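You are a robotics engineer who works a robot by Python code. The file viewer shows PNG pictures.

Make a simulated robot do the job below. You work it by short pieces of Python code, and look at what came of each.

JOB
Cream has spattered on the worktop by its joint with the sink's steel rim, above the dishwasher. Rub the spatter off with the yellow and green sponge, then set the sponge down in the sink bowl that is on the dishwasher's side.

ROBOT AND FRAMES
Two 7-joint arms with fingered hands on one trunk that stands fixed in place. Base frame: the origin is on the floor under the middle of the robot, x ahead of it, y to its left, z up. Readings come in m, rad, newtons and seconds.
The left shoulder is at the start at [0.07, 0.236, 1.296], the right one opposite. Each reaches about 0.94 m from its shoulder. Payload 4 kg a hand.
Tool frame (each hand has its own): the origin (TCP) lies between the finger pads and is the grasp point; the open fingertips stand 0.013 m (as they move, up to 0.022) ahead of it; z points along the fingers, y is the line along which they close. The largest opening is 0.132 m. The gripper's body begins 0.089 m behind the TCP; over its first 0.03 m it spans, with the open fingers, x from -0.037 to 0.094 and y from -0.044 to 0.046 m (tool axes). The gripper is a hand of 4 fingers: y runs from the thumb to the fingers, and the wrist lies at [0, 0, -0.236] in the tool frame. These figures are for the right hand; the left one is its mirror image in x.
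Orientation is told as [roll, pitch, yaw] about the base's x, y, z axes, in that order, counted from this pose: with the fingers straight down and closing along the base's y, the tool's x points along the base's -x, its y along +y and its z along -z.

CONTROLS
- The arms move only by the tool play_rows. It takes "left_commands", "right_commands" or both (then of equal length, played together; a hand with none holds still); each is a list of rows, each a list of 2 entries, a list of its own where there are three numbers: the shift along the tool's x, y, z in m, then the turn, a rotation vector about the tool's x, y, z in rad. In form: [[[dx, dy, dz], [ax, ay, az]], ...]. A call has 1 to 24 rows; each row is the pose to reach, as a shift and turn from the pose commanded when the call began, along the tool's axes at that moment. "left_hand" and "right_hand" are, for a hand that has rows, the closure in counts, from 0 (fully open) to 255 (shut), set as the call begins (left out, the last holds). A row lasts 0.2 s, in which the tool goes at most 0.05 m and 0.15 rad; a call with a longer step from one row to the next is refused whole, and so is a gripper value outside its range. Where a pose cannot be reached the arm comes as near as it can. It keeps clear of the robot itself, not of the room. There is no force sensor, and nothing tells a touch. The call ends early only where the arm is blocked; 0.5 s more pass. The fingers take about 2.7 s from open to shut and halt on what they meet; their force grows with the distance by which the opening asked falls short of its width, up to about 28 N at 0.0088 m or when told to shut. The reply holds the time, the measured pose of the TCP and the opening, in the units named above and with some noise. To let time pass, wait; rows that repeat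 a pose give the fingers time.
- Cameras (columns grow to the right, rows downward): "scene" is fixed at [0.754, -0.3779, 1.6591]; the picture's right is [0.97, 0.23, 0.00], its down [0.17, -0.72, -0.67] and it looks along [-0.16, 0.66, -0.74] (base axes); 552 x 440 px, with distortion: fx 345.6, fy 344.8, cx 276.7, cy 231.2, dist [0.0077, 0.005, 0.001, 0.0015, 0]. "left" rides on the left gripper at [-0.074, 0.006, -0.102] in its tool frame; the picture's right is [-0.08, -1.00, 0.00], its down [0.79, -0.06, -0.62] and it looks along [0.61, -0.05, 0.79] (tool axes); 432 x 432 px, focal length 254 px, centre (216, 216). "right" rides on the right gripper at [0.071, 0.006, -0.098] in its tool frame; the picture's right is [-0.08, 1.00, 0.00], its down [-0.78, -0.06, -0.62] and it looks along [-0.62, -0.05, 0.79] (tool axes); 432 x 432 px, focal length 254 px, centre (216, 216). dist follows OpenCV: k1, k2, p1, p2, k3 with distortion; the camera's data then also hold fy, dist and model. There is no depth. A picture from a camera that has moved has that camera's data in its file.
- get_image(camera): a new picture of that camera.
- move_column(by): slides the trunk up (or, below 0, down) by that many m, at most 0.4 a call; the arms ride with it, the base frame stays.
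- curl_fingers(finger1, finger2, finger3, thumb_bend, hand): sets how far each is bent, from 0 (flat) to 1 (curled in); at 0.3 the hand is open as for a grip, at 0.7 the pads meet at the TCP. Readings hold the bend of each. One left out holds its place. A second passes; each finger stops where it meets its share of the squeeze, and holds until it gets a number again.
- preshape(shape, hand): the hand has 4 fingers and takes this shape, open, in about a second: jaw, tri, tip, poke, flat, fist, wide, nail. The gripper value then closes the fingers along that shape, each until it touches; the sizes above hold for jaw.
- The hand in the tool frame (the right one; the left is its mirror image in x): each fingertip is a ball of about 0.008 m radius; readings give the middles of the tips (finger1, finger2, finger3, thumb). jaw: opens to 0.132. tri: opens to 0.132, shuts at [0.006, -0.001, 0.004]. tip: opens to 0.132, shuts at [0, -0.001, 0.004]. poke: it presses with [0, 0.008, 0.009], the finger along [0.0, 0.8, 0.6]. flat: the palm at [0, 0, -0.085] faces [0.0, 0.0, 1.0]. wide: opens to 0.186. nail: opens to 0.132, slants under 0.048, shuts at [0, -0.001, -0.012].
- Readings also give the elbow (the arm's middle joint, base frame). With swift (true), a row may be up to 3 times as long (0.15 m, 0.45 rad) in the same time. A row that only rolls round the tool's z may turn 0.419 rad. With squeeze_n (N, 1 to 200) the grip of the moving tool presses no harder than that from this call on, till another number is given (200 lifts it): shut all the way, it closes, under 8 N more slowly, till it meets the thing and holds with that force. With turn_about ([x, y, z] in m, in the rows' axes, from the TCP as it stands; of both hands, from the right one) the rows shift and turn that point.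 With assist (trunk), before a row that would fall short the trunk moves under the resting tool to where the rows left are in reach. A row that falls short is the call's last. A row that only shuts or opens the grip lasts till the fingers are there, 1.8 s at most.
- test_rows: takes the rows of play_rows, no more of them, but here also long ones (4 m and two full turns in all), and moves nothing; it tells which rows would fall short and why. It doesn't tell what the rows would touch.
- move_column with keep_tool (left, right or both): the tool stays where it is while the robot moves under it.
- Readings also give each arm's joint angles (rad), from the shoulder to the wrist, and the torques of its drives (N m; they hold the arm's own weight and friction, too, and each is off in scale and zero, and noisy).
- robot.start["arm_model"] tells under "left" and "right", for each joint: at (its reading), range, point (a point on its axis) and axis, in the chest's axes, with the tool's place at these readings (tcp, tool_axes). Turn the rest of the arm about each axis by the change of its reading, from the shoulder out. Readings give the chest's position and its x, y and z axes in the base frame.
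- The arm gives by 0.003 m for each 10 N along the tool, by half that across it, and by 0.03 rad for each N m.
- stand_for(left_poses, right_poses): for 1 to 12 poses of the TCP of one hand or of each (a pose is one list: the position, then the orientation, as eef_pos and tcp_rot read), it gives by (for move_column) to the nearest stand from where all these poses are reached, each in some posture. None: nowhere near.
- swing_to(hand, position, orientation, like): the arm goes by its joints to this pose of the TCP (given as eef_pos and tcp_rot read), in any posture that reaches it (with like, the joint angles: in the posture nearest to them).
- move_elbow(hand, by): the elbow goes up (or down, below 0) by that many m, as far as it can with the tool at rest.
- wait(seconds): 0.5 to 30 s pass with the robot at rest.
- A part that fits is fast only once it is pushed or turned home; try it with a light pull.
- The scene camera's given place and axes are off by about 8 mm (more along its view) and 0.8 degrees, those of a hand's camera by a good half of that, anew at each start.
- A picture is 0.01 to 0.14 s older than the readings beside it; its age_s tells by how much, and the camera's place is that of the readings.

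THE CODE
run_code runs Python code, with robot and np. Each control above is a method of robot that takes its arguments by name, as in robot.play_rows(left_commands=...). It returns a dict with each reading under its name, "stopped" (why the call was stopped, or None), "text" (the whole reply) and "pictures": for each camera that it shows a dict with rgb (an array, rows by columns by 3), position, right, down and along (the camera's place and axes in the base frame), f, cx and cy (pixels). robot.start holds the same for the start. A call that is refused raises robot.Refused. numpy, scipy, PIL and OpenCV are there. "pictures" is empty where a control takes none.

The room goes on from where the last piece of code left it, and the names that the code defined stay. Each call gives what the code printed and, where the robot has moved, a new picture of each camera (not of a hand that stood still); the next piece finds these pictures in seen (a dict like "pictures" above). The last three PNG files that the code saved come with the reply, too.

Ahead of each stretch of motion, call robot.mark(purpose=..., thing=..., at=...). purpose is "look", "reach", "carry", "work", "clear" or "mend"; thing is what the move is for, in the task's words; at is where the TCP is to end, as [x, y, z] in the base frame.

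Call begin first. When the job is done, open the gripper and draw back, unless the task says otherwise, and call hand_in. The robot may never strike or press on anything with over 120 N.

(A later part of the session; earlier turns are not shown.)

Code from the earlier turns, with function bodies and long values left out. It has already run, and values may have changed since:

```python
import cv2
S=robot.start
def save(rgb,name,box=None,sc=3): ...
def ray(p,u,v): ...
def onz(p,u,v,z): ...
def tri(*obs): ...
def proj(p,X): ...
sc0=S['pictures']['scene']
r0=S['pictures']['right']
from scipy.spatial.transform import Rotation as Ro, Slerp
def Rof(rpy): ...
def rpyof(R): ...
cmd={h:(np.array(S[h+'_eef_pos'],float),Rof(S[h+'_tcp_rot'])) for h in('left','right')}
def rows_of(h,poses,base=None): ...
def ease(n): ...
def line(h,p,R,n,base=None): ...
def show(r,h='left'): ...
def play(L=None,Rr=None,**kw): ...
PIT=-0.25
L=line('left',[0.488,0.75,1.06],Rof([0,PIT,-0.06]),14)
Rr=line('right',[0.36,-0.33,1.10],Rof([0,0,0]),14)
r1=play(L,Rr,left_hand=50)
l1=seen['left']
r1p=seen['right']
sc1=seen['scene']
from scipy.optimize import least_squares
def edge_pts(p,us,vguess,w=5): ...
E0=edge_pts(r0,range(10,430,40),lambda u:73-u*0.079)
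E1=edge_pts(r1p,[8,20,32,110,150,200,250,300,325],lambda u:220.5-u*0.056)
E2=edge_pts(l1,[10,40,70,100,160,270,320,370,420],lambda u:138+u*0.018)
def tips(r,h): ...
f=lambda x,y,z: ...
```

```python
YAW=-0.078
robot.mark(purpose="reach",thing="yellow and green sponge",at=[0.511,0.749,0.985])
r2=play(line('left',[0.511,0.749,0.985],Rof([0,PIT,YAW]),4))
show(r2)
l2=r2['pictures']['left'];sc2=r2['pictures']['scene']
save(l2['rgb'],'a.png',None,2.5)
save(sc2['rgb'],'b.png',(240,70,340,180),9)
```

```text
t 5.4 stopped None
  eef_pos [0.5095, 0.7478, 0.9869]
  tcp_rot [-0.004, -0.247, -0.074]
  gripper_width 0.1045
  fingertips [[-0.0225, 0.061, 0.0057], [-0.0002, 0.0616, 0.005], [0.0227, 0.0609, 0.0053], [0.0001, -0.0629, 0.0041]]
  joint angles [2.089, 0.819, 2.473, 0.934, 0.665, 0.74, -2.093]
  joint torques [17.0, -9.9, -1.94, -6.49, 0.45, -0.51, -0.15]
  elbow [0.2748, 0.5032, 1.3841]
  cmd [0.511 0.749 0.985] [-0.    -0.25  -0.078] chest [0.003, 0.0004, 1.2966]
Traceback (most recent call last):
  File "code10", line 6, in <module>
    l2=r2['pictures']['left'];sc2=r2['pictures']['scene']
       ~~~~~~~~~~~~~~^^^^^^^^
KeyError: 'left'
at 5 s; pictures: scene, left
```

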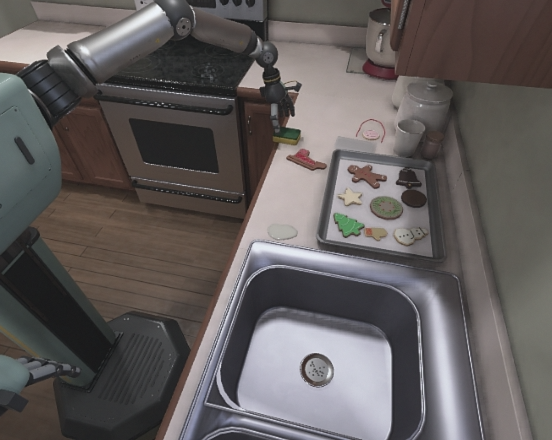

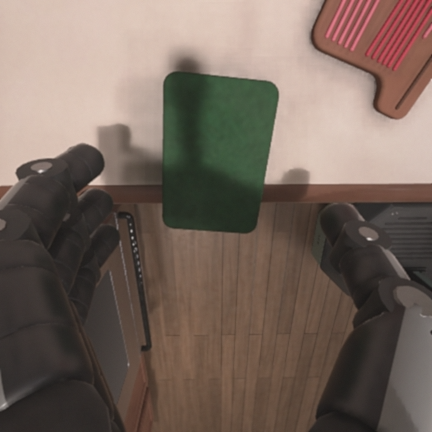

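```python
l2=seen['left'];sc2=seen['scene']
def green_quad(p):
    a=np.asarray(p['rgb']).astype(float)
    big=cv2.resize(a,None,fx=4,fy=4,interpolation=cv2.INTER_CUBIC)
    s=(big[:,:,1]-big[:,:,0])
    lum=big[:,:,0]
    m=((s>-2)&(lum<110)).astype(np.uint8)
    m[:,:150*4]=0;m[:,295*4:]=0;m[260*4:]=0
    m=cv2.morphologyEx(m,cv2.MORPH_OPEN,np.ones((15,15),np.uint8))
    cs,_=cv2.findContours(m,cv2.RETR_EXTERNAL,cv2.CHAIN_APPROX_NONE)
    c=max(cs,key=cv2.contourArea)[:,0,:].astype(float)
    return (c+.5)/4-.5
c1,c2=green_quad(l1),green_quad(l2)
for z in(0.925,0.93,0.935,0.94,0.945,0.95):
    o=[]
    for p,c in((l1,c1),(l2,c2)):
        P=np.array([onz(p,u,v,z)[:2] for u,v in c[::3]]).astype(np.float32)*1000
        (cx,cy),(w,h),a=cv2.minAreaRect(P);o.append(np.round([cx,cy,w,h,a],1))
    print(z,o)
E3=edge_pts(l2,[112,130,150,280,320,350,390,420],lambda u:185-u*0.004)
for z in(0.90,0.91,0.92):
    print(z,[np.mean([onz(p,u,v,z)[0] for u,v in E]) for p,E in((l1,E2),(l2,E3))])
save(l2['rgb'],'a.png',(282,0,432,150),7)
save(l1['rgb'],'b.png',(270,0,420,150),7)
save(sc2['rgb'],'c.png',(240,70,340,180),9)
print([(proj(sc2,t)+.5-[240,70])*9 for t in tips(r2,'left')])
```

```text
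0.925 [array([522.5, 746.9,  72.2, 103.8,  85.1]), array([519.1, 747.1,  74.7, 107.8,  85.1])]
0.93 [array([522.7, 747. ,  70.8, 101.7,  85.1]), array([520.1, 747.1,  72.6, 104.8,  85.1])]
0.935 [array([523. , 747.1,  69.4,  99.7,  85.1]), array([521.2, 747.2,  70.5, 101.8,  85.1])]
0.94 [array([523.2, 747.1,  68. ,  97.7,  85.1]), array([522.2, 747.3,  68.5,  98.8,  85.1])]
0.945 [array([523.4, 747.2,  66.6,  95.6,  85.1]), array([523.3, 747.4,  66.4,  95.8,  85.1])]
0.95 [array([523.6, 747.3,  65.2,  93.6,  85.1]), array([524.4, 747.5,  64.3,  92.8,  85.1])]
0.9 [np.float64(0.4981759581456335), np.float64(0.4953083925433468)]
0.91 [np.float64(0.49945895964043235), np.float64(0.4983295290495492)]
0.92 [np.float64(0.5007419611352311), np.float64(0.5013506655557516)]
[array([482.0102, 423.4829]), array([432.3617, 425.2373]), array([381.6595, 430.7417]), array([342.5205, 575.678 ])]
at 5 s; pictures: a.png, b.png, c.png
```

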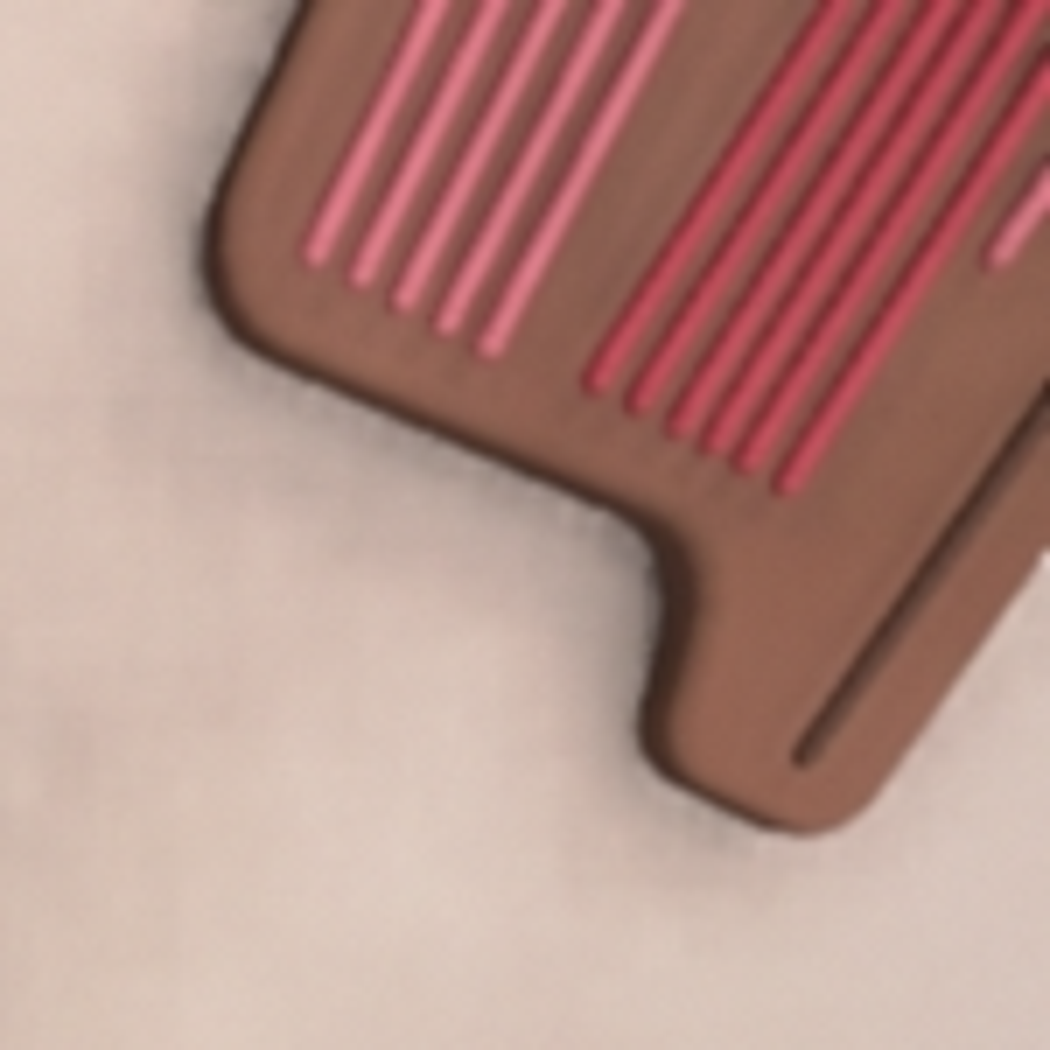

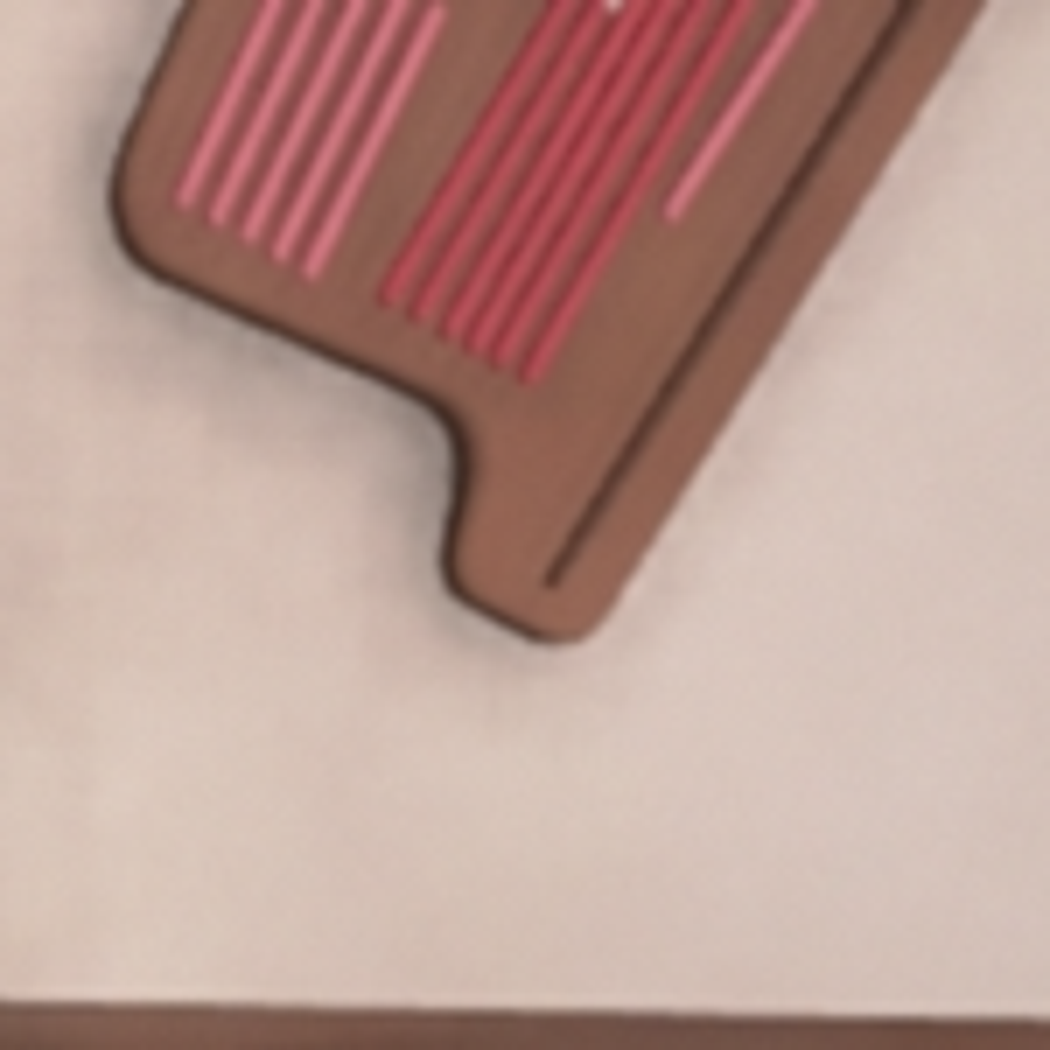

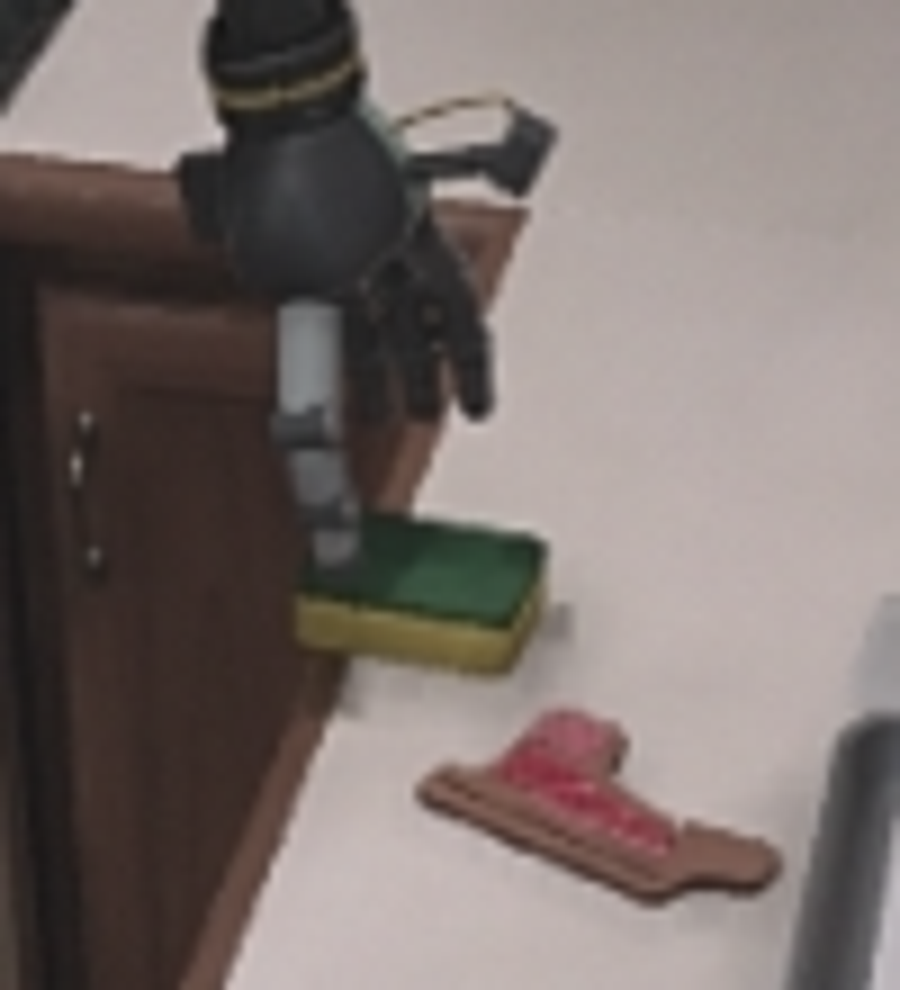

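```python
def ony(p,u,v,y):
    o,d=ray(p,u,v); return o+d*(y-o[1])/d[1]
for v in(607,664): print(ony(sc2,240+406/9-.5,70+(v+22)/9-.5,0.7145))
for a,b in(((800,762),(550,583)),((315,258),(185,203)),((788,488),(530,377)),((490,352),(313,275))):
    print(tri((l2,282+a[0]/7-.5,a[1]/7-.5),(l1,270+b[0]/7-.5,b[1]/7-.5)))
```

```text
[0.5258 0.7145 0.9432]
[0.5263 0.7145 0.9158]
(array([0.5541, 0.6293, 0.9275]), [0.0002, 0.0002])
(array([0.5929, 0.6816, 0.9272]), [0.0002, 0.0002])
(array([0.5763, 0.6369, 0.9276]), [0.0003, 0.0003])
(array([0.5865, 0.6647, 0.9258]), [0.0002, 0.0002])
at 5 s; pictures: none, as the robot has not moved
```

```python
YAW=-0.087
G=[0.525,0.7485,0.9372]
robot.mark(purpose="reach",thing="yellow and green sponge",at=G)
r3=play(line('left',G,Rof([0,PIT,YAW]),4))
show(r3)
if r3['stopped'] is None and abs(r3['left_eef_pos'][2]-0.939)<0.004:
    r4=play([cmd['left']],left_hand=255,squeeze_n=25)
    show(r4); print(tips(r4,'left'))
```

```text
t 6.7 stopped None
  eef_pos [0.5248, 0.7477, 0.9398]
  tcp_rot [0.0, -0.254, -0.082]
  gripper_width 0.1045
  fingertips [[-0.0225, 0.061, 0.0057], [-0.0002, 0.0616, 0.005], [0.0227, 0.0609, 0.0053], [0.0001, -0.0629, 0.0041]]
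  joint angles [1.836, 0.843, 2.538, 0.737, 0.82, 0.67, -1.923]
  joint torques [17.32, -4.37, -2.15, -6.61, 0.34, -0.36, -0.1]
  elbow [0.2861, 0.5061, 1.328]
  cmd [0.525  0.7485 0.9372] [ 0.    -0.25  -0.087] chest [0.004, 0.0012, 1.2957]
t 9.2 stopped None
  eef_pos [0.5248, 0.7478, 0.9397]
  tcp_rot [0.0, -0.256, -0.082]
  gripper_width 0.0551
  fingertips [[-0.0231, 0.0298, 0.005], [0.0007, 0.0308, 0.0047], [0.0224, 0.0313, 0.0057], [0.0, -0.042, 0.0039]]
  joint angles [1.836, 0.843, 2.536, 0.738, 0.82, 0.67, -1.923]
  joint torques [17.62, -4.49, -2.36, -6.38, 0.49, -0.41, -0.13]
  elbow [0.2861, 0.5061, 1.328]
  cmd [0.525  0.7485 0.9372] [ 0.    -0.25  -0.087] chest [0.0041, 0.0013, 1.2957]
[[0.5508 0.7756 0.9407]
 [0.5278 0.7785 0.935 ]
 [0.5072 0.7807 0.9285]
 [0.5223 0.7059 0.9359]]
at 9 s; pictures: scene, left
```

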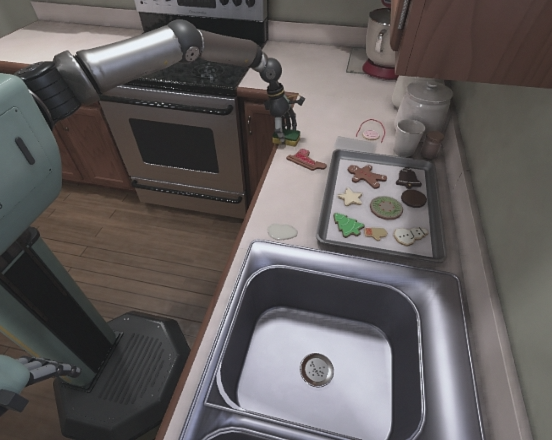

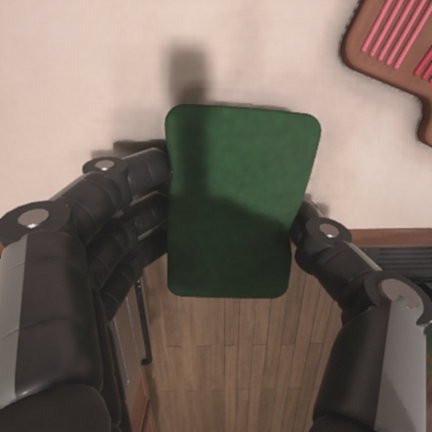

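```python
l4=seen['left'];sc4=seen['scene']
save(l4['rgb'],'a.png',(100,70,380,330),4)
save(sc4['rgb'],'b.png',(250,90,330,170),12)
f=lambda x,y:onz(l4,x,y,0.945)
c=np.array([f(*q) for q in[(164,102),(323,114),(286,298),(168,296)]]);print(c,c.mean(0))
# scene ray correction near the spatter
for du,dv in((0,0),(0.5,2.5),(-1,3)):
    g=lambda x,y,dz=0:onz(sc0,225+x/10-.5+du,205+y/10-.5+dv,0.915+dz)[:2]
    print(du,dv,'spatter',[g(*q) for q in [(425,260),(480,188),(630,198),(728,270),(650,335),(535,352),(460,320)]])
    print('  rim',[g(*q,0.004) for q in [(320,345),(1000,455)]], 'edge',g(270,70),g(5,750),'seam',g(140,432),'tray',g(915,310,0.02),g(968,10,0.02))
h=lambda x,y,dz=0:onz(r0,290+x/6-.5,y/6-.5,0.915+dz-0.008)[:2]+[-0.006,0]
print('R: seam',h(119,292),'edge',h(850,235),'spatter',h(380,778),h(570,678),h(678,745),h(635,865),'rim',h(312,600,0.003),h(235,955,.003))
Rw=Rof([0,PIT,-0.005])
ps=[([0.525,0.73,0.98],Rof([0,PIT,YAW])),([0.55,0.5,1.0],Rw),([0.58,0.30,0.98],Rw),([0.56,0.27,0.935],Rw),([0.65,0.27,0.935],Rw),([0.56,0.27,0.935],Rw),([0.62,0.25,1.0],Rw),([0.69,0.04,0.98],Rw),([0.70,0.04,0.76],Rw)]
print(robot.test_rows(left_commands=rows_of('left',ps))['text'])
```

```text
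[[0.5732 0.7685 0.945 ]
 [0.5681 0.7037 0.945 ]
 [0.4721 0.7093 0.945 ]
 [0.4752 0.7752 0.945 ]] [0.5221 0.7392 0.945 ]
0 0 spatter [array([0.5695, 0.2795]), array([0.5782, 0.3115]), array([0.6225, 0.3177]), array([0.6564, 0.2959]), array([0.6395, 0.266 ]), array([0.6089, 0.2521]), array([0.5851, 0.259 ])]
  rim [array([0.5496, 0.2372]), array([0.7431, 0.2416])] edge [0.5033 0.3455] [0.5066 0.0877] seam [0.5082 0.1978] tray [0.7129 0.2749] [0.7095 0.4001]
0.5 2.5 spatter [array([0.5734, 0.2702]), array([0.5821, 0.3019]), array([0.6261, 0.3081]), array([0.6597, 0.2866]), array([0.6428, 0.257 ]), array([0.6124, 0.2433]), array([0.5888, 0.2501])]
  rim [array([0.5535, 0.2285]), array([0.7457, 0.2331])] edge [0.5079 0.3353] [0.5104 0.0806] seam [0.5123 0.1895] tray [0.7157 0.266 ] [0.7126 0.3895]
-1 3 spatter [array([0.5696, 0.2673]), array([0.5783, 0.2989]), array([0.6222, 0.3051]), array([0.6558, 0.2837]), array([0.639 , 0.2542]), array([0.6087, 0.2405]), array([0.5851, 0.2473])]
  rim [array([0.5499, 0.2258]), array([0.742 , 0.2304])] edge [0.504  0.3322] [0.5071 0.0783] seam [0.5088 0.1869] tray [0.7119 0.2632] [0.7085 0.3863]
R: seam [0.5027 0.1869] edge [0.5038 0.295 ] spatter [0.5818 0.2455] [0.5663 0.2742] [0.5798 0.2975] [0.6023 0.2977] rim [0.549  0.2249] [0.6138 0.2245]
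left hand would fall short: row 4, 5, 6, 7, 8, 9 (row 4: the arm would meet the robot's body; short by 0.053 m and 0.0 rad; another posture of the arm reaches the last pose; with assist the robot looks for a place from which the rows are in reach)
left fingertips at the last pose, as now bent (base frame): [[0.725, 0.07, 0.764], [0.702, 0.07, 0.758], [0.68, 0.07, 0.752], [0.702, -0.003, 0.759]]
at 9 s; pictures: scene, a.png, b.png
```

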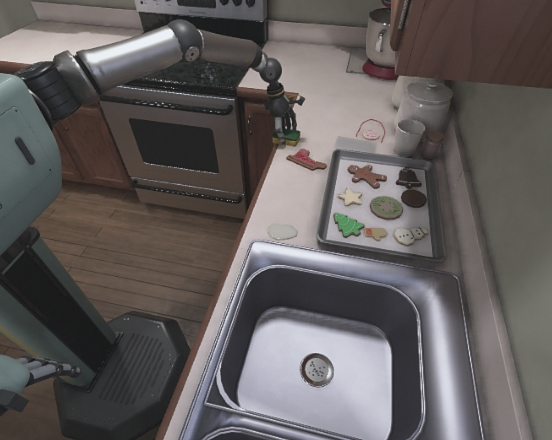

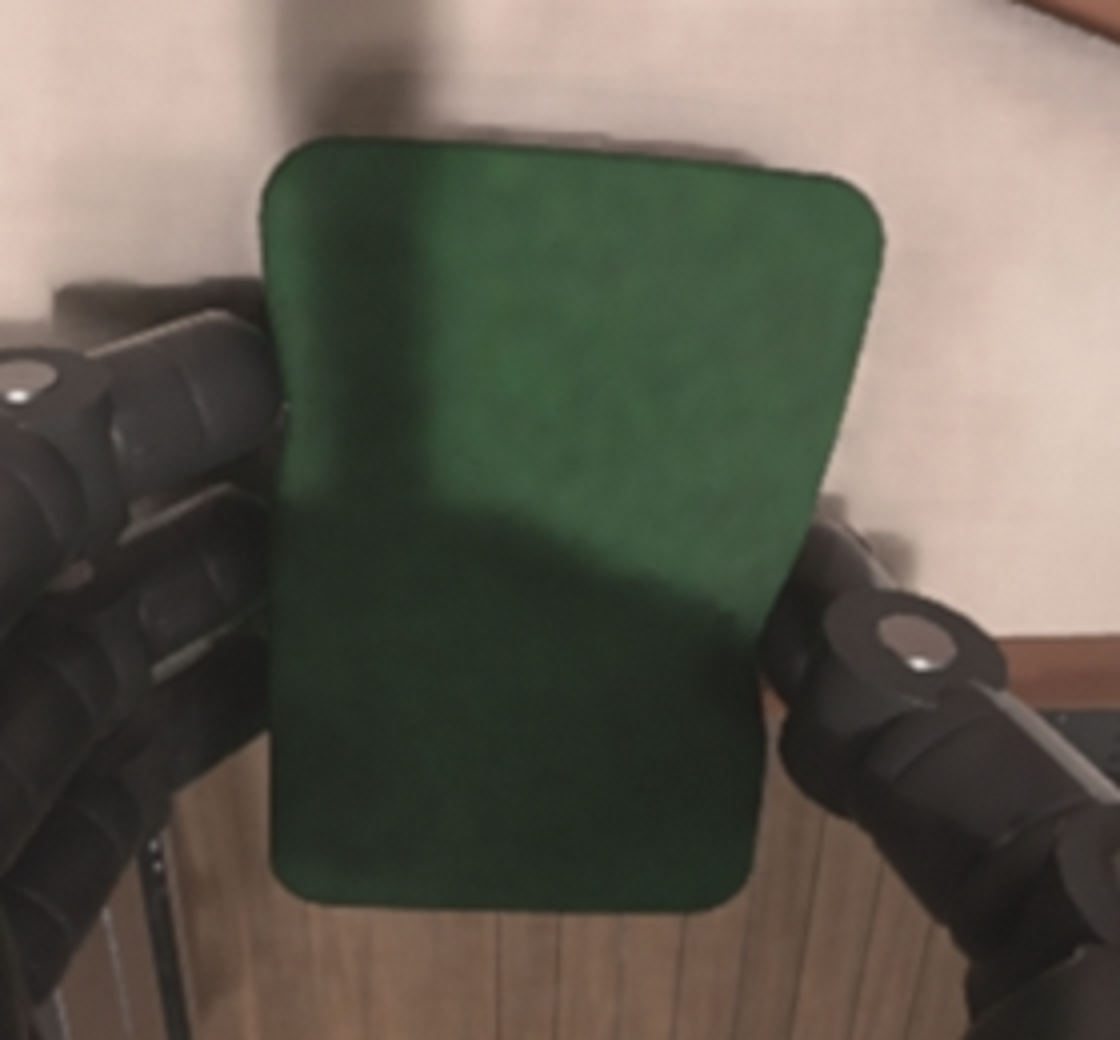

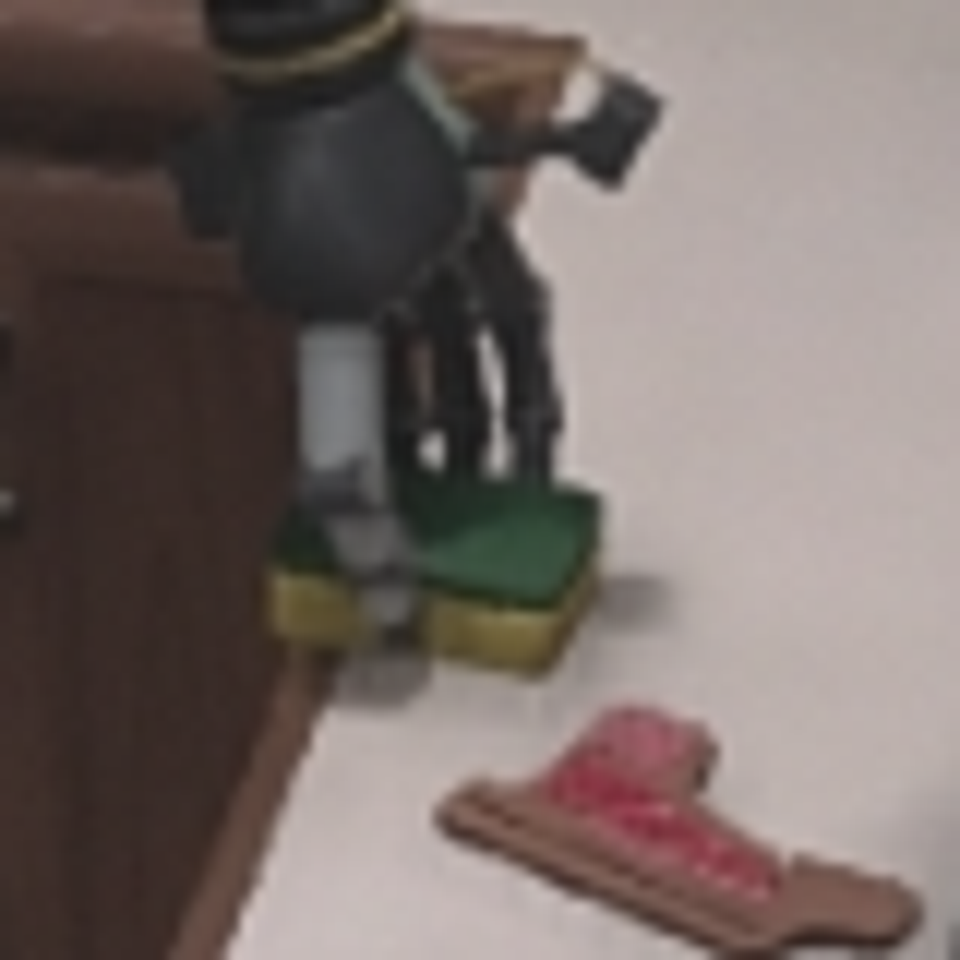

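```python
AM=S['arm_model']['left']
def fk(q,chest=(0.004,0.001,1.2955)):
    T=np.eye(4);pts=[];axs=[]
    for i in range(7):
        a=np.array(AM['axis'][i]);p=np.array(AM['point'][i]);a=a/np.linalg.norm(a)
        pts.append(T[:3,:3]@p+T[:3,3]+chest);axs.append(T[:3,:3]@a)
        R=Ro.from_rotvec(a*(q[i]-AM['at'][i])).as_matrix();M=np.eye(4);M[:3,:3]=R;M[:3,3]=p-R@p;T=T@M
    return T[:3,:3]@AM['tcp']+T[:3,3]+chest,T[:3,:3]@np.array(AM['tool_axes']).T,np.array(pts),np.array(axs)
print(fk(r4['left_joint angles'])[0],rpyof(fk(r4['left_joint angles'])[1]))
lo,hi=np.array(AM['range']).T
def ik(p,R,q0,q3=None):
    def res(q):
        a,B,_,_=fk(q);r=list((a-p)*10)+list(Ro.from_matrix(B.T@R).as_rotvec())
        r+=[(q[2]-q3)] if q3 is not None else []
        return np.r_[r,1e-3*(q-q0)]
    s=least_squares(res,np.clip(q0,lo+1e-3,hi-1e-3),bounds=(lo,hi));return s.x,s.cost
q0=np.array(r4['left_joint angles'])
for p in([0.56,0.27,0.935],[0.65,0.27,0.935],[0.69,0.04,0.98],[0.70,0.04,0.76]):
    print(p)
    for q3 in(2.5,2.2,1.9,1.6,1.3,1.0):
        q,c=ik(np.array(p),Rw,q0,q3);print('  ',q.round(2),round(c,5),fk(q)[2][3].round(3))
for ps in ([([0.525,0.73,0.98],Rof([0,PIT,YAW]))]+[([0.55+0.03*min(1,k/5),0.68-0.05*k,0.99],Rw) for k in range(9)]+[([0.58,0.27,0.96],Rw),([0.58,0.27,0.935],Rw),([0.61,0.27,0.935],Rw),([0.65,0.27,0.935],Rw),([0.6,0.27,0.935],Rw),([0.56,0.27,0.935],Rw)],):
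    print(robot.test_rows(left_commands=rows_of('left',ps))['text'])
```

```text
[0.523  0.746  0.9446] [ 0.0038 -0.2576 -0.0844]
[0.56, 0.27, 0.935]
   [ 2.08 -0.4   2.53  1.89  0.74 -0.   -1.37] 0.00125 [0.368 0.114 1.433]
   [ 1.93 -0.4   2.29  1.79  1.06 -0.03 -1.35] 0.01978 [0.386 0.119 1.392]
   [ 1.71 -0.4   1.98  1.63  1.41 -0.11 -1.26] 0.04681 [0.4   0.124 1.33 ]
   [ 1.64 -0.4   1.89  1.54  1.47 -0.1  -1.17] 0.09527 [0.401 0.125 1.312]
   [ 1.61 -0.4   1.83  1.46  1.47 -0.07 -1.09] 0.21854 [0.402 0.126 1.301]
   [ 1.55 -0.4   1.76  1.37  1.47 -0.06 -0.99] 0.414 [0.402 0.126 1.286]
[0.65, 0.27, 0.935]
   [ 1.97 -0.35  2.5   1.54  0.7   0.17 -1.2 ] 0.0 [0.386 0.131 1.404]
   [ 1.83 -0.4   2.23  1.44  1.    0.1  -1.06] 0.00299 [0.394 0.121 1.363]
   [ 1.66 -0.4   1.92  1.27  1.28 -0.02 -0.9 ] 0.01122 [0.401 0.125 1.315]
   [ 1.5  -0.4   1.61  1.16  1.47 -0.2  -0.77] 0.0149 [0.401 0.127 1.271]
   [ 1.42 -0.4   1.47  1.06  1.47 -0.24 -0.65] 0.04303 [0.399 0.127 1.25 ]
   [ 1.3  -0.4   1.23  0.99  1.47 -0.38 -0.5 ] 0.10535 [0.392 0.125 1.218]
[0.69, 0.04, 0.98]
   [ 1.75 -0.4   2.49  0.6   1.13  0.76 -0.32] 0.02701 [0.397 0.115 1.329]
   [ 1.64 -0.4   2.18  0.37  1.34  0.6  -0.03] 0.02145 [0.401 0.122 1.303]
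   [ 1.56 -0.31  1.9   0.03  1.47  0.4   0.24] 0.01436 [0.41  0.157 1.284]
   [ 1.56 -0.35  1.6   0.03  1.47  0.12  0.31] 0.01448 [0.408 0.145 1.292]
   [ 1.55 -0.38  1.3   0.03  1.47 -0.18  0.37] 0.0147 [0.404 0.133 1.298]
   [ 1.53 -0.4   1.01  0.03  1.47 -0.49  0.42] 0.01442 [0.401 0.122 1.301]
[0.7, 0.04, 0.76]
   [ 1.34 -0.4   2.5   0.52  0.53  0.55 -0.65] 0.00222 [0.383 0.115 1.198]
   [ 1.27 -0.4   2.2   0.38  0.74  0.47 -0.35] 0.00131 [0.38  0.122 1.181]
   [ 1.22 -0.4   1.9   0.29  0.87  0.31 -0.1 ] 0.00042 [0.378 0.126 1.173]
   [ 1.18 -0.4   1.6   0.23  0.94  0.12  0.12] 8e-05 [0.377 0.127 1.169]
   [ 1.15 -0.4   1.3   0.18  0.97 -0.08  0.33] 2e-05 [0.376 0.126 1.169]
   [ 1.15 -0.36  1.    0.03  0.94 -0.27  0.59] 2e-05 [0.383 0.137 1.175]
left hand would fall short: row 10, 11, 12, 13, 15, 16 (row 10: the arm would meet the robot's body; short by 0.023 m and 0.0 rad; another posture of the arm reaches the last pose; with assist the robot looks for a place from which the rows are in reach)
left fingertips at the last pose, as now bent (base frame): [[0.584, 0.3, 0.938], [0.562, 0.3, 0.932], [0.54, 0.3, 0.927], [0.561, 0.227, 0.933]]
at 9 s; pictures: scene
```

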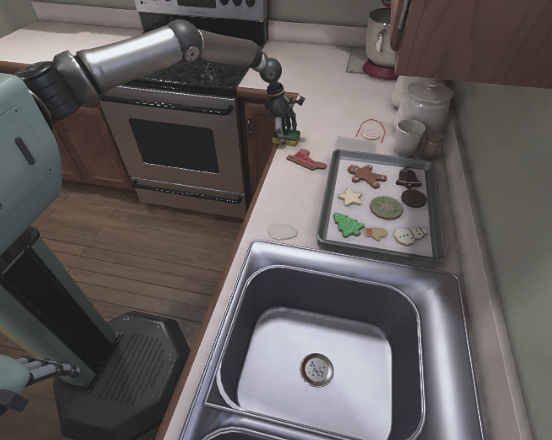

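```python
lo2=lo.copy();lo2[1]=-1.0
def ik2(p,R,dz,q3=2.55,q0=np.array([1.9,-0.1,2.5,1.2,0.7,0.4,-1.2])):
    def res(q):
        a,B,_,_=fk(q,(0.004,0.001,1.2955+dz))
        return np.r_[(a-p)*10,Ro.from_matrix(B.T@R).as_rotvec(),0.3*(q[2]-q3),1e-3*(q-q0)]
    s=least_squares(res,q0,bounds=(lo2,hi));return s.x,s.cost
print(ik2(np.array([0.58,0.303,0.99]),Rw,0)[0],ik2(np.array([0.65,0.27,0.935]),Rw,0)[0],ik2(np.array([0.61,0.27,0.935]),Rw,0)[0])
for dz in(0,0.08,0.15):
  for yaw,pts in((0,([0.57,0.272,0.935],[0.65,0.272,0.935])),(-1.57,([0.555,0.28,0.935],[0.64,0.28,0.935]))):
    for p in pts:
        q,c=ik2(np.array(p),Rof([0,PIT,yaw]),dz);print(dz,yaw,p,q.round(2),round(c,4))
print('sink')
for dz in(-0.1,0,0.08,0.15):
  for yaw in(0,-0.8,-1.57):
    for p in([0.70,0.06,1.0],[0.66,0.06,0.765],[0.70,0.06,0.765],[0.74,0.06,0.765]):
        q,c=ik2(np.array(p),Rof([0,PIT,yaw]),dz)
        if c<1e-4: print(dz,yaw,p,q.round(2),round(c,4))
print('other postures')
rng=np.random.default_rng(0)
for p in([0.6,0.28,1.0],[0.70,0.04,0.765]):
    out=[]
    for q3 in(-2.5,-2,-1.5,-1,-0.5,0,0.5):
        for k in range(6):
            q,c=ik(np.array(p),Rw,rng.uniform(lo,hi),q3)
            if c<1e-4: print(p,q.round(2),fk(q)[2][3].round(2));break
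```

```text
[ 2.209  -0.317   2.55    1.8667  0.6728  0.142  -1.4289] [ 1.9944 -0.3251  2.55    1.5493  0.6541  0.1831 -1.2314] [ 2.042  -0.3754  2.55    1.7168  0.6645  0.0926 -1.2821]
0 0 [0.57, 0.272, 0.935] [ 2.08 -0.42  2.55  1.87  0.68  0.01 -1.33] 0.0
0 0 [0.65, 0.272, 0.935] [ 1.99 -0.32  2.55  1.55  0.65  0.18 -1.23] 0.0
0 -1.57 [0.555, 0.28, 0.935] [ 2.03 -0.12  2.55  1.63  0.91  0.37 -2.94] 0.0
0 -1.57 [0.64, 0.28, 0.935] [ 1.88 -0.04  2.55  1.19  1.    0.52 -2.69] 0.0
0.08 0 [0.57, 0.272, 0.935] [ 1.88 -0.39  2.55  1.76  0.62 -0.1  -1.28] 0.0
0.08 0 [0.65, 0.272, 0.935] [ 1.81 -0.3   2.55  1.44  0.59  0.1  -1.2 ] 0.0
0.08 -1.57 [0.555, 0.28, 0.935] [ 1.83 -0.11  2.55  1.51  0.89  0.26 -2.92] 0.0
0.08 -1.57 [0.64, 0.28, 0.935] [ 1.69 -0.01  2.55  1.05  0.97  0.45 -2.67] 0.0
0.15 0 [0.57, 0.272, 0.935] [ 1.7  -0.36  2.55  1.62  0.56 -0.16 -1.23] 0.0
0.15 0 [0.65, 0.272, 0.935] [ 1.64 -0.26  2.55  1.29  0.54  0.07 -1.16] 0.0
0.15 -1.57 [0.555, 0.28, 0.935] [ 1.65 -0.09  2.55  1.36  0.87  0.2  -2.87] 0.0
0.15 -1.57 [0.64, 0.28, 0.935] [ 1.5   0.03  2.55  0.83  0.96  0.42 -2.6 ] 0.0
sink
-0.1 0 [0.7, 0.06, 1.0] [ 2.18 -0.59  2.55  1.18  0.94  0.55 -0.62] 0.0
-0.1 0 [0.66, 0.06, 0.765] [ 1.8  -0.68  2.55  1.28  0.6   0.22 -0.73] 0.0
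-0.1 0 [0.7, 0.06, 0.765] [ 1.72 -0.57  2.55  1.07  0.58  0.35 -0.73] 0.0
-0.1 0 [0.74, 0.06, 0.765] [ 1.62 -0.45  2.55  0.78  0.58  0.51 -0.7 ] 0.0
-0.1 -0.8 [0.7, 0.06, 1.0] [ 2.13 -0.45  2.55  1.09  1.1   0.52 -1.38] 0.0
-0.1 -0.8 [0.66, 0.06, 0.765] [ 1.77 -0.54  2.55  1.21  0.78  0.19 -1.57] 0.0
-0.1 -0.8 [0.7, 0.06, 0.765] [ 1.69 -0.44  2.55  0.97  0.77  0.32 -1.52] 0.0
-0.1 -0.8 [0.74, 0.06, 0.765] [ 1.54 -0.29  2.55  0.58  0.81  0.51 -1.42] 0.0
-0.1 -1.57 [0.7, 0.06, 1.0] [ 1.87 -0.2   2.57  0.47  1.47  0.71 -1.72] 0.0001
-0.1 -1.57 [0.66, 0.06, 0.765] [ 1.67 -0.37  2.55  0.91  0.97  0.41 -2.23] 0.0
-0.1 -1.57 [0.7, 0.06, 0.765] [ 1.44 -0.17  2.56  0.31  1.09  0.64 -1.98] 0.0
0 0 [0.7, 0.06, 1.0] [ 2.02 -0.62  2.55  1.21  0.79  0.43 -0.68] 0.0
0 0 [0.66, 0.06, 0.765] [ 1.54 -0.58  2.55  1.06  0.44  0.23 -0.75] 0.0
0 0 [0.7, 0.06, 0.765] [ 1.45 -0.47  2.55  0.8   0.43  0.39 -0.76] 0.0
0 0 [0.74, 0.06, 0.765] [ 1.22 -0.27  2.56  0.19  0.44  0.7  -0.72] 0.0
0 -0.8 [0.7, 0.06, 1.0] [ 1.97 -0.48  2.55  1.12  0.95  0.4  -1.47] 0.0
0 -0.8 [0.66, 0.06, 0.765] [ 1.52 -0.45  2.55  0.98  0.64  0.19 -1.58] 0.0
0 -0.8 [0.7, 0.06, 0.765] [ 1.41 -0.33  2.55  0.65  0.66  0.37 -1.52] 0.0
0 -1.57 [0.7, 0.06, 1.0] [ 1.78 -0.26  2.55  0.65  1.24  0.61 -1.97] 0.0
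0 -1.57 [0.66, 0.06, 0.765] [ 1.36 -0.25  2.55  0.53  0.89  0.48 -2.18] 0.0
0.08 0 [0.7, 0.06, 1.0] [ 1.85 -0.6   2.55  1.15  0.66  0.37 -0.71] 0.0
0.08 0 [0.66, 0.06, 0.765] [ 1.29 -0.46  2.55  0.75  0.32  0.32 -0.79] 0.0
0.08 -0.8 [0.7, 0.06, 1.0] [ 1.81 -0.46  2.55  1.06  0.85  0.34 -1.51] 0.0
0.08 -0.8 [0.66, 0.06, 0.765] [ 1.25 -0.33  2.55  0.62  0.55  0.3  -1.56] 0.0
0.08 -1.57 [0.7, 0.06, 1.0] [ 1.62 -0.24  2.55  0.56  1.13  0.59 -2.02] 0.0
0.15 0 [0.7, 0.06, 1.0] [ 1.69 -0.56  2.55  1.04  0.56  0.35 -0.73] 0.0
0.15 -0.8 [0.7, 0.06, 1.0] [ 1.65 -0.43  2.55  0.94  0.76  0.32 -1.52] 0.0
other postures
[0.6, 0.28, 1.0] [ 2.18  0.64 -2.5   1.79 -0.83  0.14 -2.08] [0.32 0.43 1.44]
[0.6, 0.28, 1.0] [ 1.88  0.82 -2.    1.74 -1.18 -0.02 -2.24] [0.32 0.47 1.36]
[0.6, 0.28, 1.0] [ 1.54  0.86 -1.5   1.69 -1.45 -0.19 -2.33] [0.32 0.48 1.29]
[0.6, 0.28, 1.0] [-0.9   2.57  0.51  1.81 -0.69  0.18 -2.03] [0.32 0.41 1.46]
[0.7, 0.04, 0.765] [ 1.26 -0.14 -2.    0.44 -0.93  0.04 -2.43] [0.39 0.16 1.18]
[0.7, 0.04, 0.765] [ 1.17 -0.12 -1.5   0.35 -0.99 -0.33 -2.8 ] [0.39 0.16 1.17]
[0.7, 0.04, 0.765] [ 0.79 -0.07 -0.5   0.71 -0.53 -1.18  2.53] [0.33 0.19 1.07]
[0.7, 0.04, 0.765] [ 0.76 -0.39 -0.    0.62  0.72 -1.06  1.11] [0.32 0.1  1.09]
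at 9 s; pictures: none, as the robot has not moved
```

```python
from scipy.interpolate import PchipInterpolator
def spline(pts,n,s=None):
    pts=np.array(pts,float);d=np.r_[0,np.cumsum(np.linalg.norm(np.diff(pts,axis=0),axis=1))]
    return PchipInterpolator(d/d[-1],pts)(ease(n) if s is None else s)
YW=-1.55
n=17
P=spline([cmd['left'][0],[0.525,0.746,0.962],[0.528,0.705,0.992],[0.545,0.55,1.0],[0.565,0.38,0.995],[0.572,0.303,0.975]],n)
ys=np.r_[0,0,ease(n-2)]
Lc=[(p,Rof([0,PIT,YAW+(YW-YAW)*s])) for p,s in zip(P,ys)]
print(P,np.diff(ys).max()*(YAW-YW),np.linalg.norm(np.diff(P,axis=0),axis=1).max())
Rw=Rof([0,PIT,YW])
ext=[(np.array(p),Rw) for p in([0.565,0.278,0.933],[0.645,0.278,0.933],[0.565,0.278,0.933],[0.62,0.26,0.99],[0.665,0.05,0.99],[0.665,0.045,0.88],[0.665,0.04,0.765])]
print(robot.test_rows(left_commands=rows_of('left',Lc+ext))['text'])
```

```text
[[0.525  0.7484 0.9422]
 [0.525  0.7471 0.956 ]
 [0.5254 0.7388 0.9738]
 [0.5277 0.7091 0.9912]
 [0.5308 0.6746 0.9952]
 [0.5349 0.637  0.9978]
 [0.5394 0.5981 0.9993]
 [0.5439 0.5594 1.    ]
 [0.5483 0.5216 0.9999]
 [0.5529 0.4838 0.9992]
 [0.5576 0.4461 0.9981]
 [0.562  0.4085 0.9965]
 [0.5658 0.3717 0.9942]
 [0.5687 0.3415 0.9877]
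 [0.5706 0.3201 0.9808]
 [0.5716 0.3073 0.9764]
 [0.572  0.303  0.975 ]] 0.13004444444444455 0.039224877019545704
left hand would fall short: row 22, 23 (row 22: the arm would meet the robot's body; short by 0.051 m and 0.0 rad; another posture of the arm reaches the last pose; with assist the robot looks for a place from which the rows are in reach)
left fingertips at the last pose, as now bent (base frame): [[0.698, 0.016, 0.769], [0.697, 0.039, 0.763], [0.697, 0.061, 0.757], [0.624, 0.037, 0.764]]
at 9 s; pictures: scene
```

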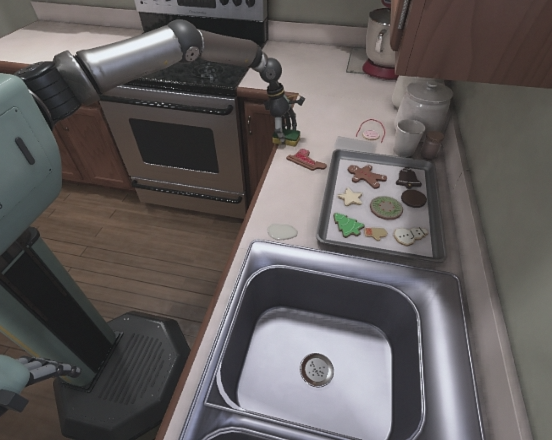

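```python
robot.mark(purpose="carry",thing="yellow and green sponge to the spatter",at=[0.572,0.303,0.975])
r5=play(Lc);show(r5)
```

```text
t 13.7 stopped None
  eef_pos [0.5712, 0.3017, 0.9779]
  tcp_rot [-0.003, -0.251, -1.547]
  gripper_width 0.0111
  fingertips [[-0.0225, -0.0121, -0.0016], [-0.0003, -0.0014, 0.0052], [0.0234, -0.006, 0.0035], [0.0002, -0.0237, 0.0001]]
  joint angles [1.948, -0.216, 2.238, 1.525, 1.257, 0.309, -2.756]
  joint torques [24.63, 0.52, -8.77, -3.06, 1.0, -0.25, -0.13]
  elbow [0.3979, 0.1871, 1.4052]
  cmd [0.572 0.303 0.975] [ 0.   -0.25 -1.55] chest [0.0044, -0.0009, 1.2958]
at 14 s; pictures: scene, left
```

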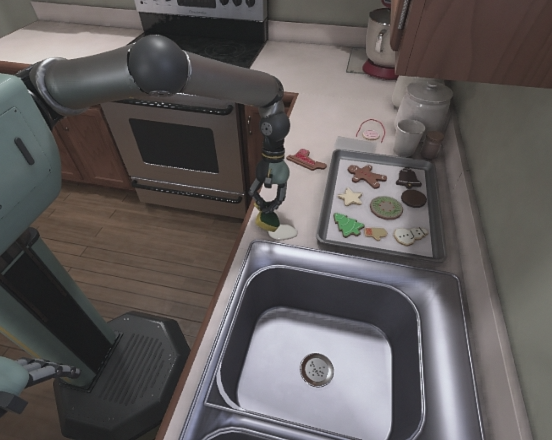

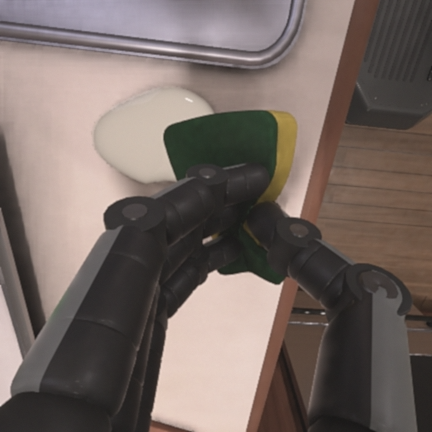

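```python
l5=seen['left'];sc5=seen['scene']
save(l5['rgb'],'a.png',(110,70,370,330),4)
save(sc5['rgb'],'b.png',(235,175,315,255),12)
print(tips(r5,'left'), r5['left_bend'])
f=lambda x,y,z=0.915:onz(l5,x,y,z)[:2]
print('spatter',[f(*q) for q in[(94,137),(110,112),(150,92),(175,87),(200,97),(213,111),(115,168),(150,183)]])
print('rim',[f(*q) for q in[(2,43),(130,56),(250,69)]],'edge',f(355,2),f(245,430),'tray',f(10,250,0.935),f(38,340,0.935))
```

```text
[[0.5596 0.28   0.9851]
 [0.5698 0.3001 0.9729]
 [0.5647 0.3234 0.9687]
 [0.5475 0.3013 0.9778]] [0.79, 0.74, 0.76, 0.59]
spatter [array([0.6552, 0.2838]), array([0.6434, 0.267 ]), array([0.6176, 0.2527]), array([0.6019, 0.2483]), array([0.5858, 0.2524]), array([0.5768, 0.2599]), array([0.6425, 0.3039]), array([0.618 , 0.3127])]
rim [array([0.7034, 0.2352]), array([0.6294, 0.2342]), array([0.5562, 0.2337])] edge [0.5014 0.1947] [0.5033 0.6202] tray [0.7134 0.3653] [0.7098 0.4552]
at 14 s; pictures: a.png, b.png
```

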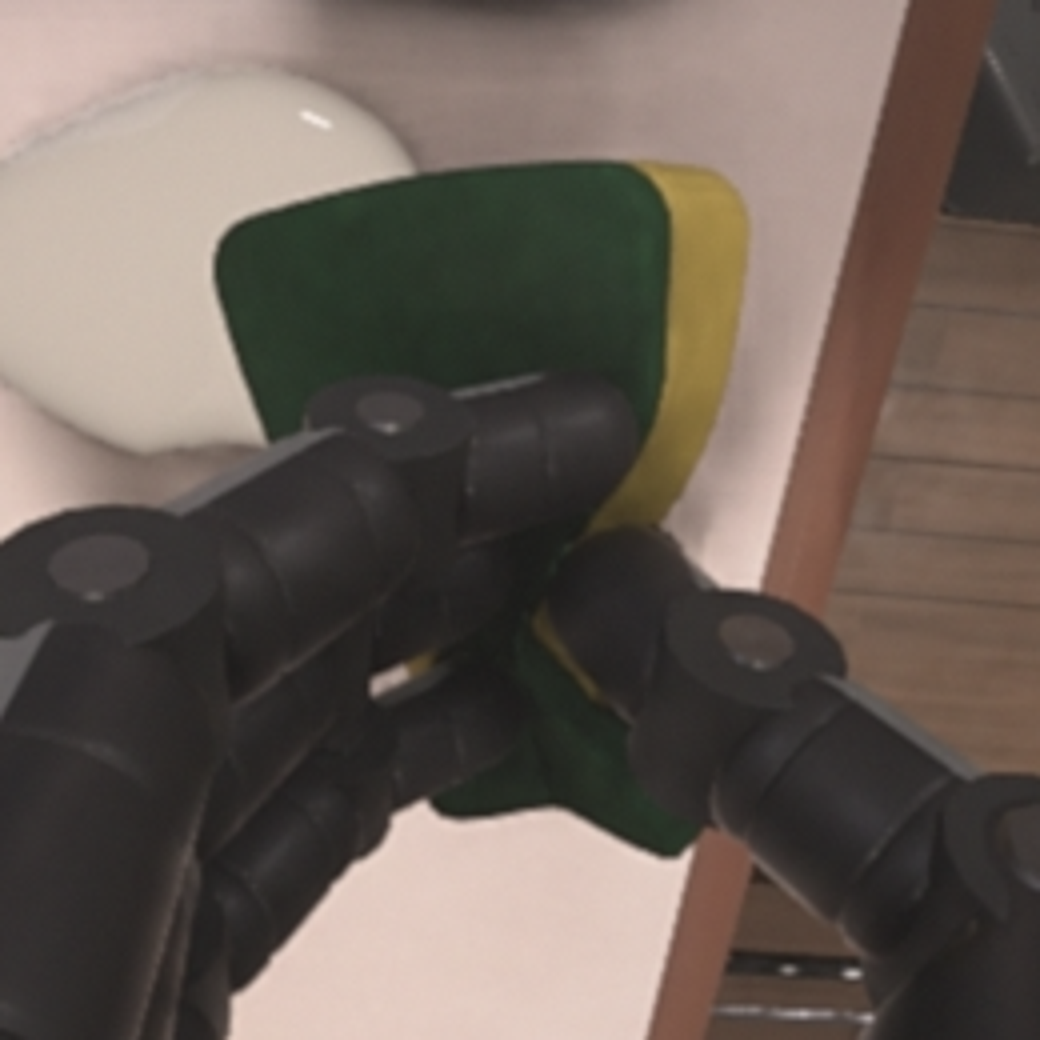

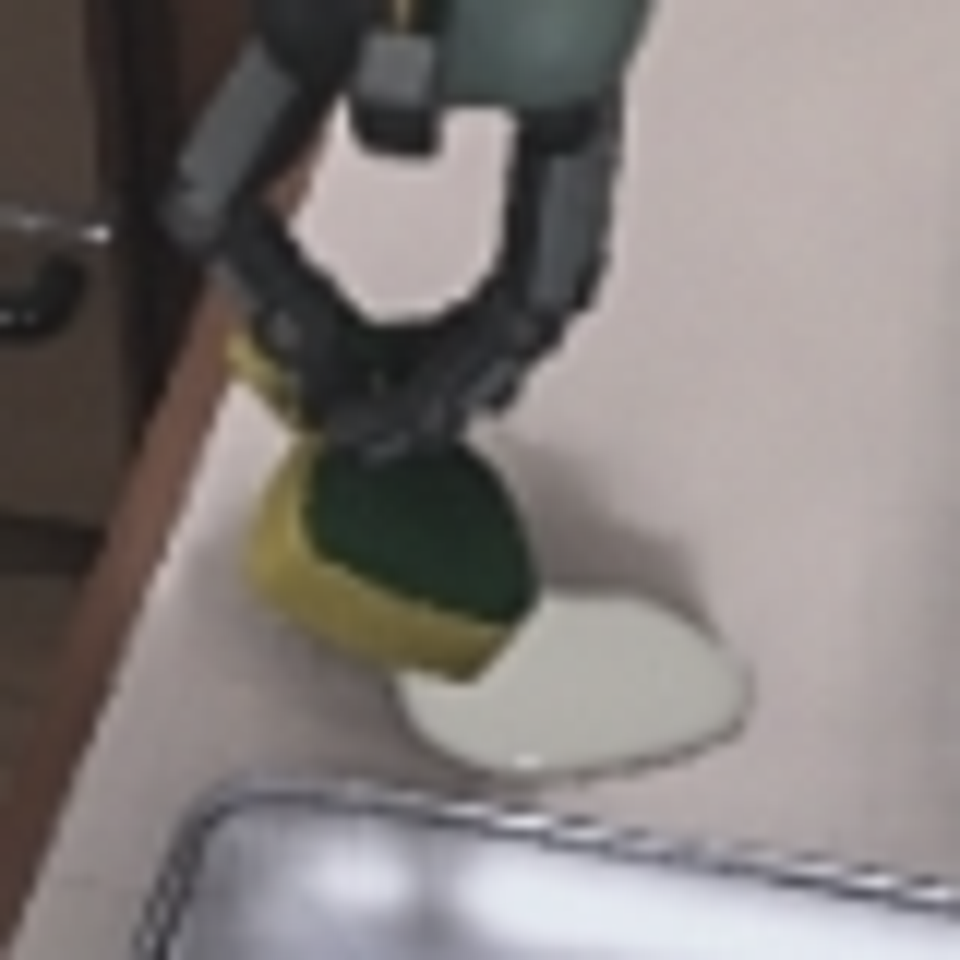

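```python
def T(a,b): return tri((l5,110+a[0]/4-.5,70+a[1]/4-.5),(sc5,235+b[0]/12-.5+0.3,175+b[1]/12-.5+2))
print('green finger side',T((218,245),(535,605)))
print('green thumb side',T((658,178),(305,525)))
print('yellow thumb side',T((742,188),(250,570)))
print('rear thumb side',T((690,850),(232,340)))
print('finger1',T((600,415),(375,440)))
print([(proj(sc5,t)+.5-[235,175])*12 for t in tips(r5,'left')])
for y in(0.25,0.26,0.27): print(ony(sc5,235+475/12-.5+.3,175+680/12-.5+2,y))
a=robot.get_image(camera='left');print(a.keys(),a.get('left_gripper_width'),a.get('time'))
```

```text
green finger side (array([0.6057, 0.273 , 0.945 ]), [0.0023, 0.0023])
green thumb side (array([0.5544, 0.2573, 0.9778]), [0.0029, 0.0029])
yellow thumb side (array([0.54  , 0.2574, 0.96  ]), [0.0034, 0.0034])
rear thumb side (array([0.483 , 0.4319, 0.8618]), [0.0022, 0.0022])
finger1 (array([0.5612, 0.2821, 0.984 ]), [0.0064, 0.0064])
[array([343.1736, 459.2003]), array([408.1222, 444.8418]), array([411.4395, 388.3383]), array([317.5897, 411.4054])]
[0.5989 0.25   0.9426]
[0.5965 0.26   0.9312]
[0.594  0.27   0.9198]
dict_keys(['stopped', 'text', 'taken', 'pictures']) None None
at 14 s; pictures: none, as the robot has not moved
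```

```python
P=spline([cmd['left'][0],[0.572,0.290,0.970],[0.566,0.284,0.960],[0.558,0.284,0.948]],6)
Ld=[(p,Rw) for p in P]
t=robot.test_rows(left_commands=rows_of('left',Ld+[(np.array([0.64,0.284,0.944]),Rw),(np.array([0.555,0.284,0.944]),Rw)]))['text'];print(t)
if t.startswith('every'):
    robot.mark(purpose="work",thing="sponge onto the worktop at the spatter",at=[0.558,0.284,0.948])
    r6=play(Ld);show(r6);print(tips(r6,'left'))
```

```text
every row is in reach
left fingertips at the last pose, as now bent (base frame): [[0.545, 0.261, 0.953], [0.553, 0.282, 0.942], [0.548, 0.305, 0.938], [0.532, 0.283, 0.945]]
t 15.7 stopped None
  eef_pos [0.5589, 0.2818, 0.9529]
  tcp_rot [0.004, -0.247, -1.55]
  gripper_width 0.0108
  fingertips [[-0.0225, -0.0121, -0.0016], [-0.0001, -0.0025, 0.0039], [0.023, -0.0103, -0.0001], [0.0002, -0.0227, 0.0006]]
  joint angles [1.918, -0.281, 2.25, 1.6, 1.227, 0.23, -2.782]
  joint torques [21.45, 0.6, -8.94, -2.08, -0.07, -0.34, -0.15]
  elbow [0.3978, 0.1641, 1.3927]
  cmd [0.558 0.284 0.948] [ 0.   -0.25 -1.55] chest [0.0042, -0.0019, 1.2955]
[[0.5472 0.2601 0.9599]
 [0.5564 0.2807 0.9491]
 [0.5481 0.3039 0.9473]
 [0.5362 0.2814 0.9522]]
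at 16 s; pictures: scene, left
```

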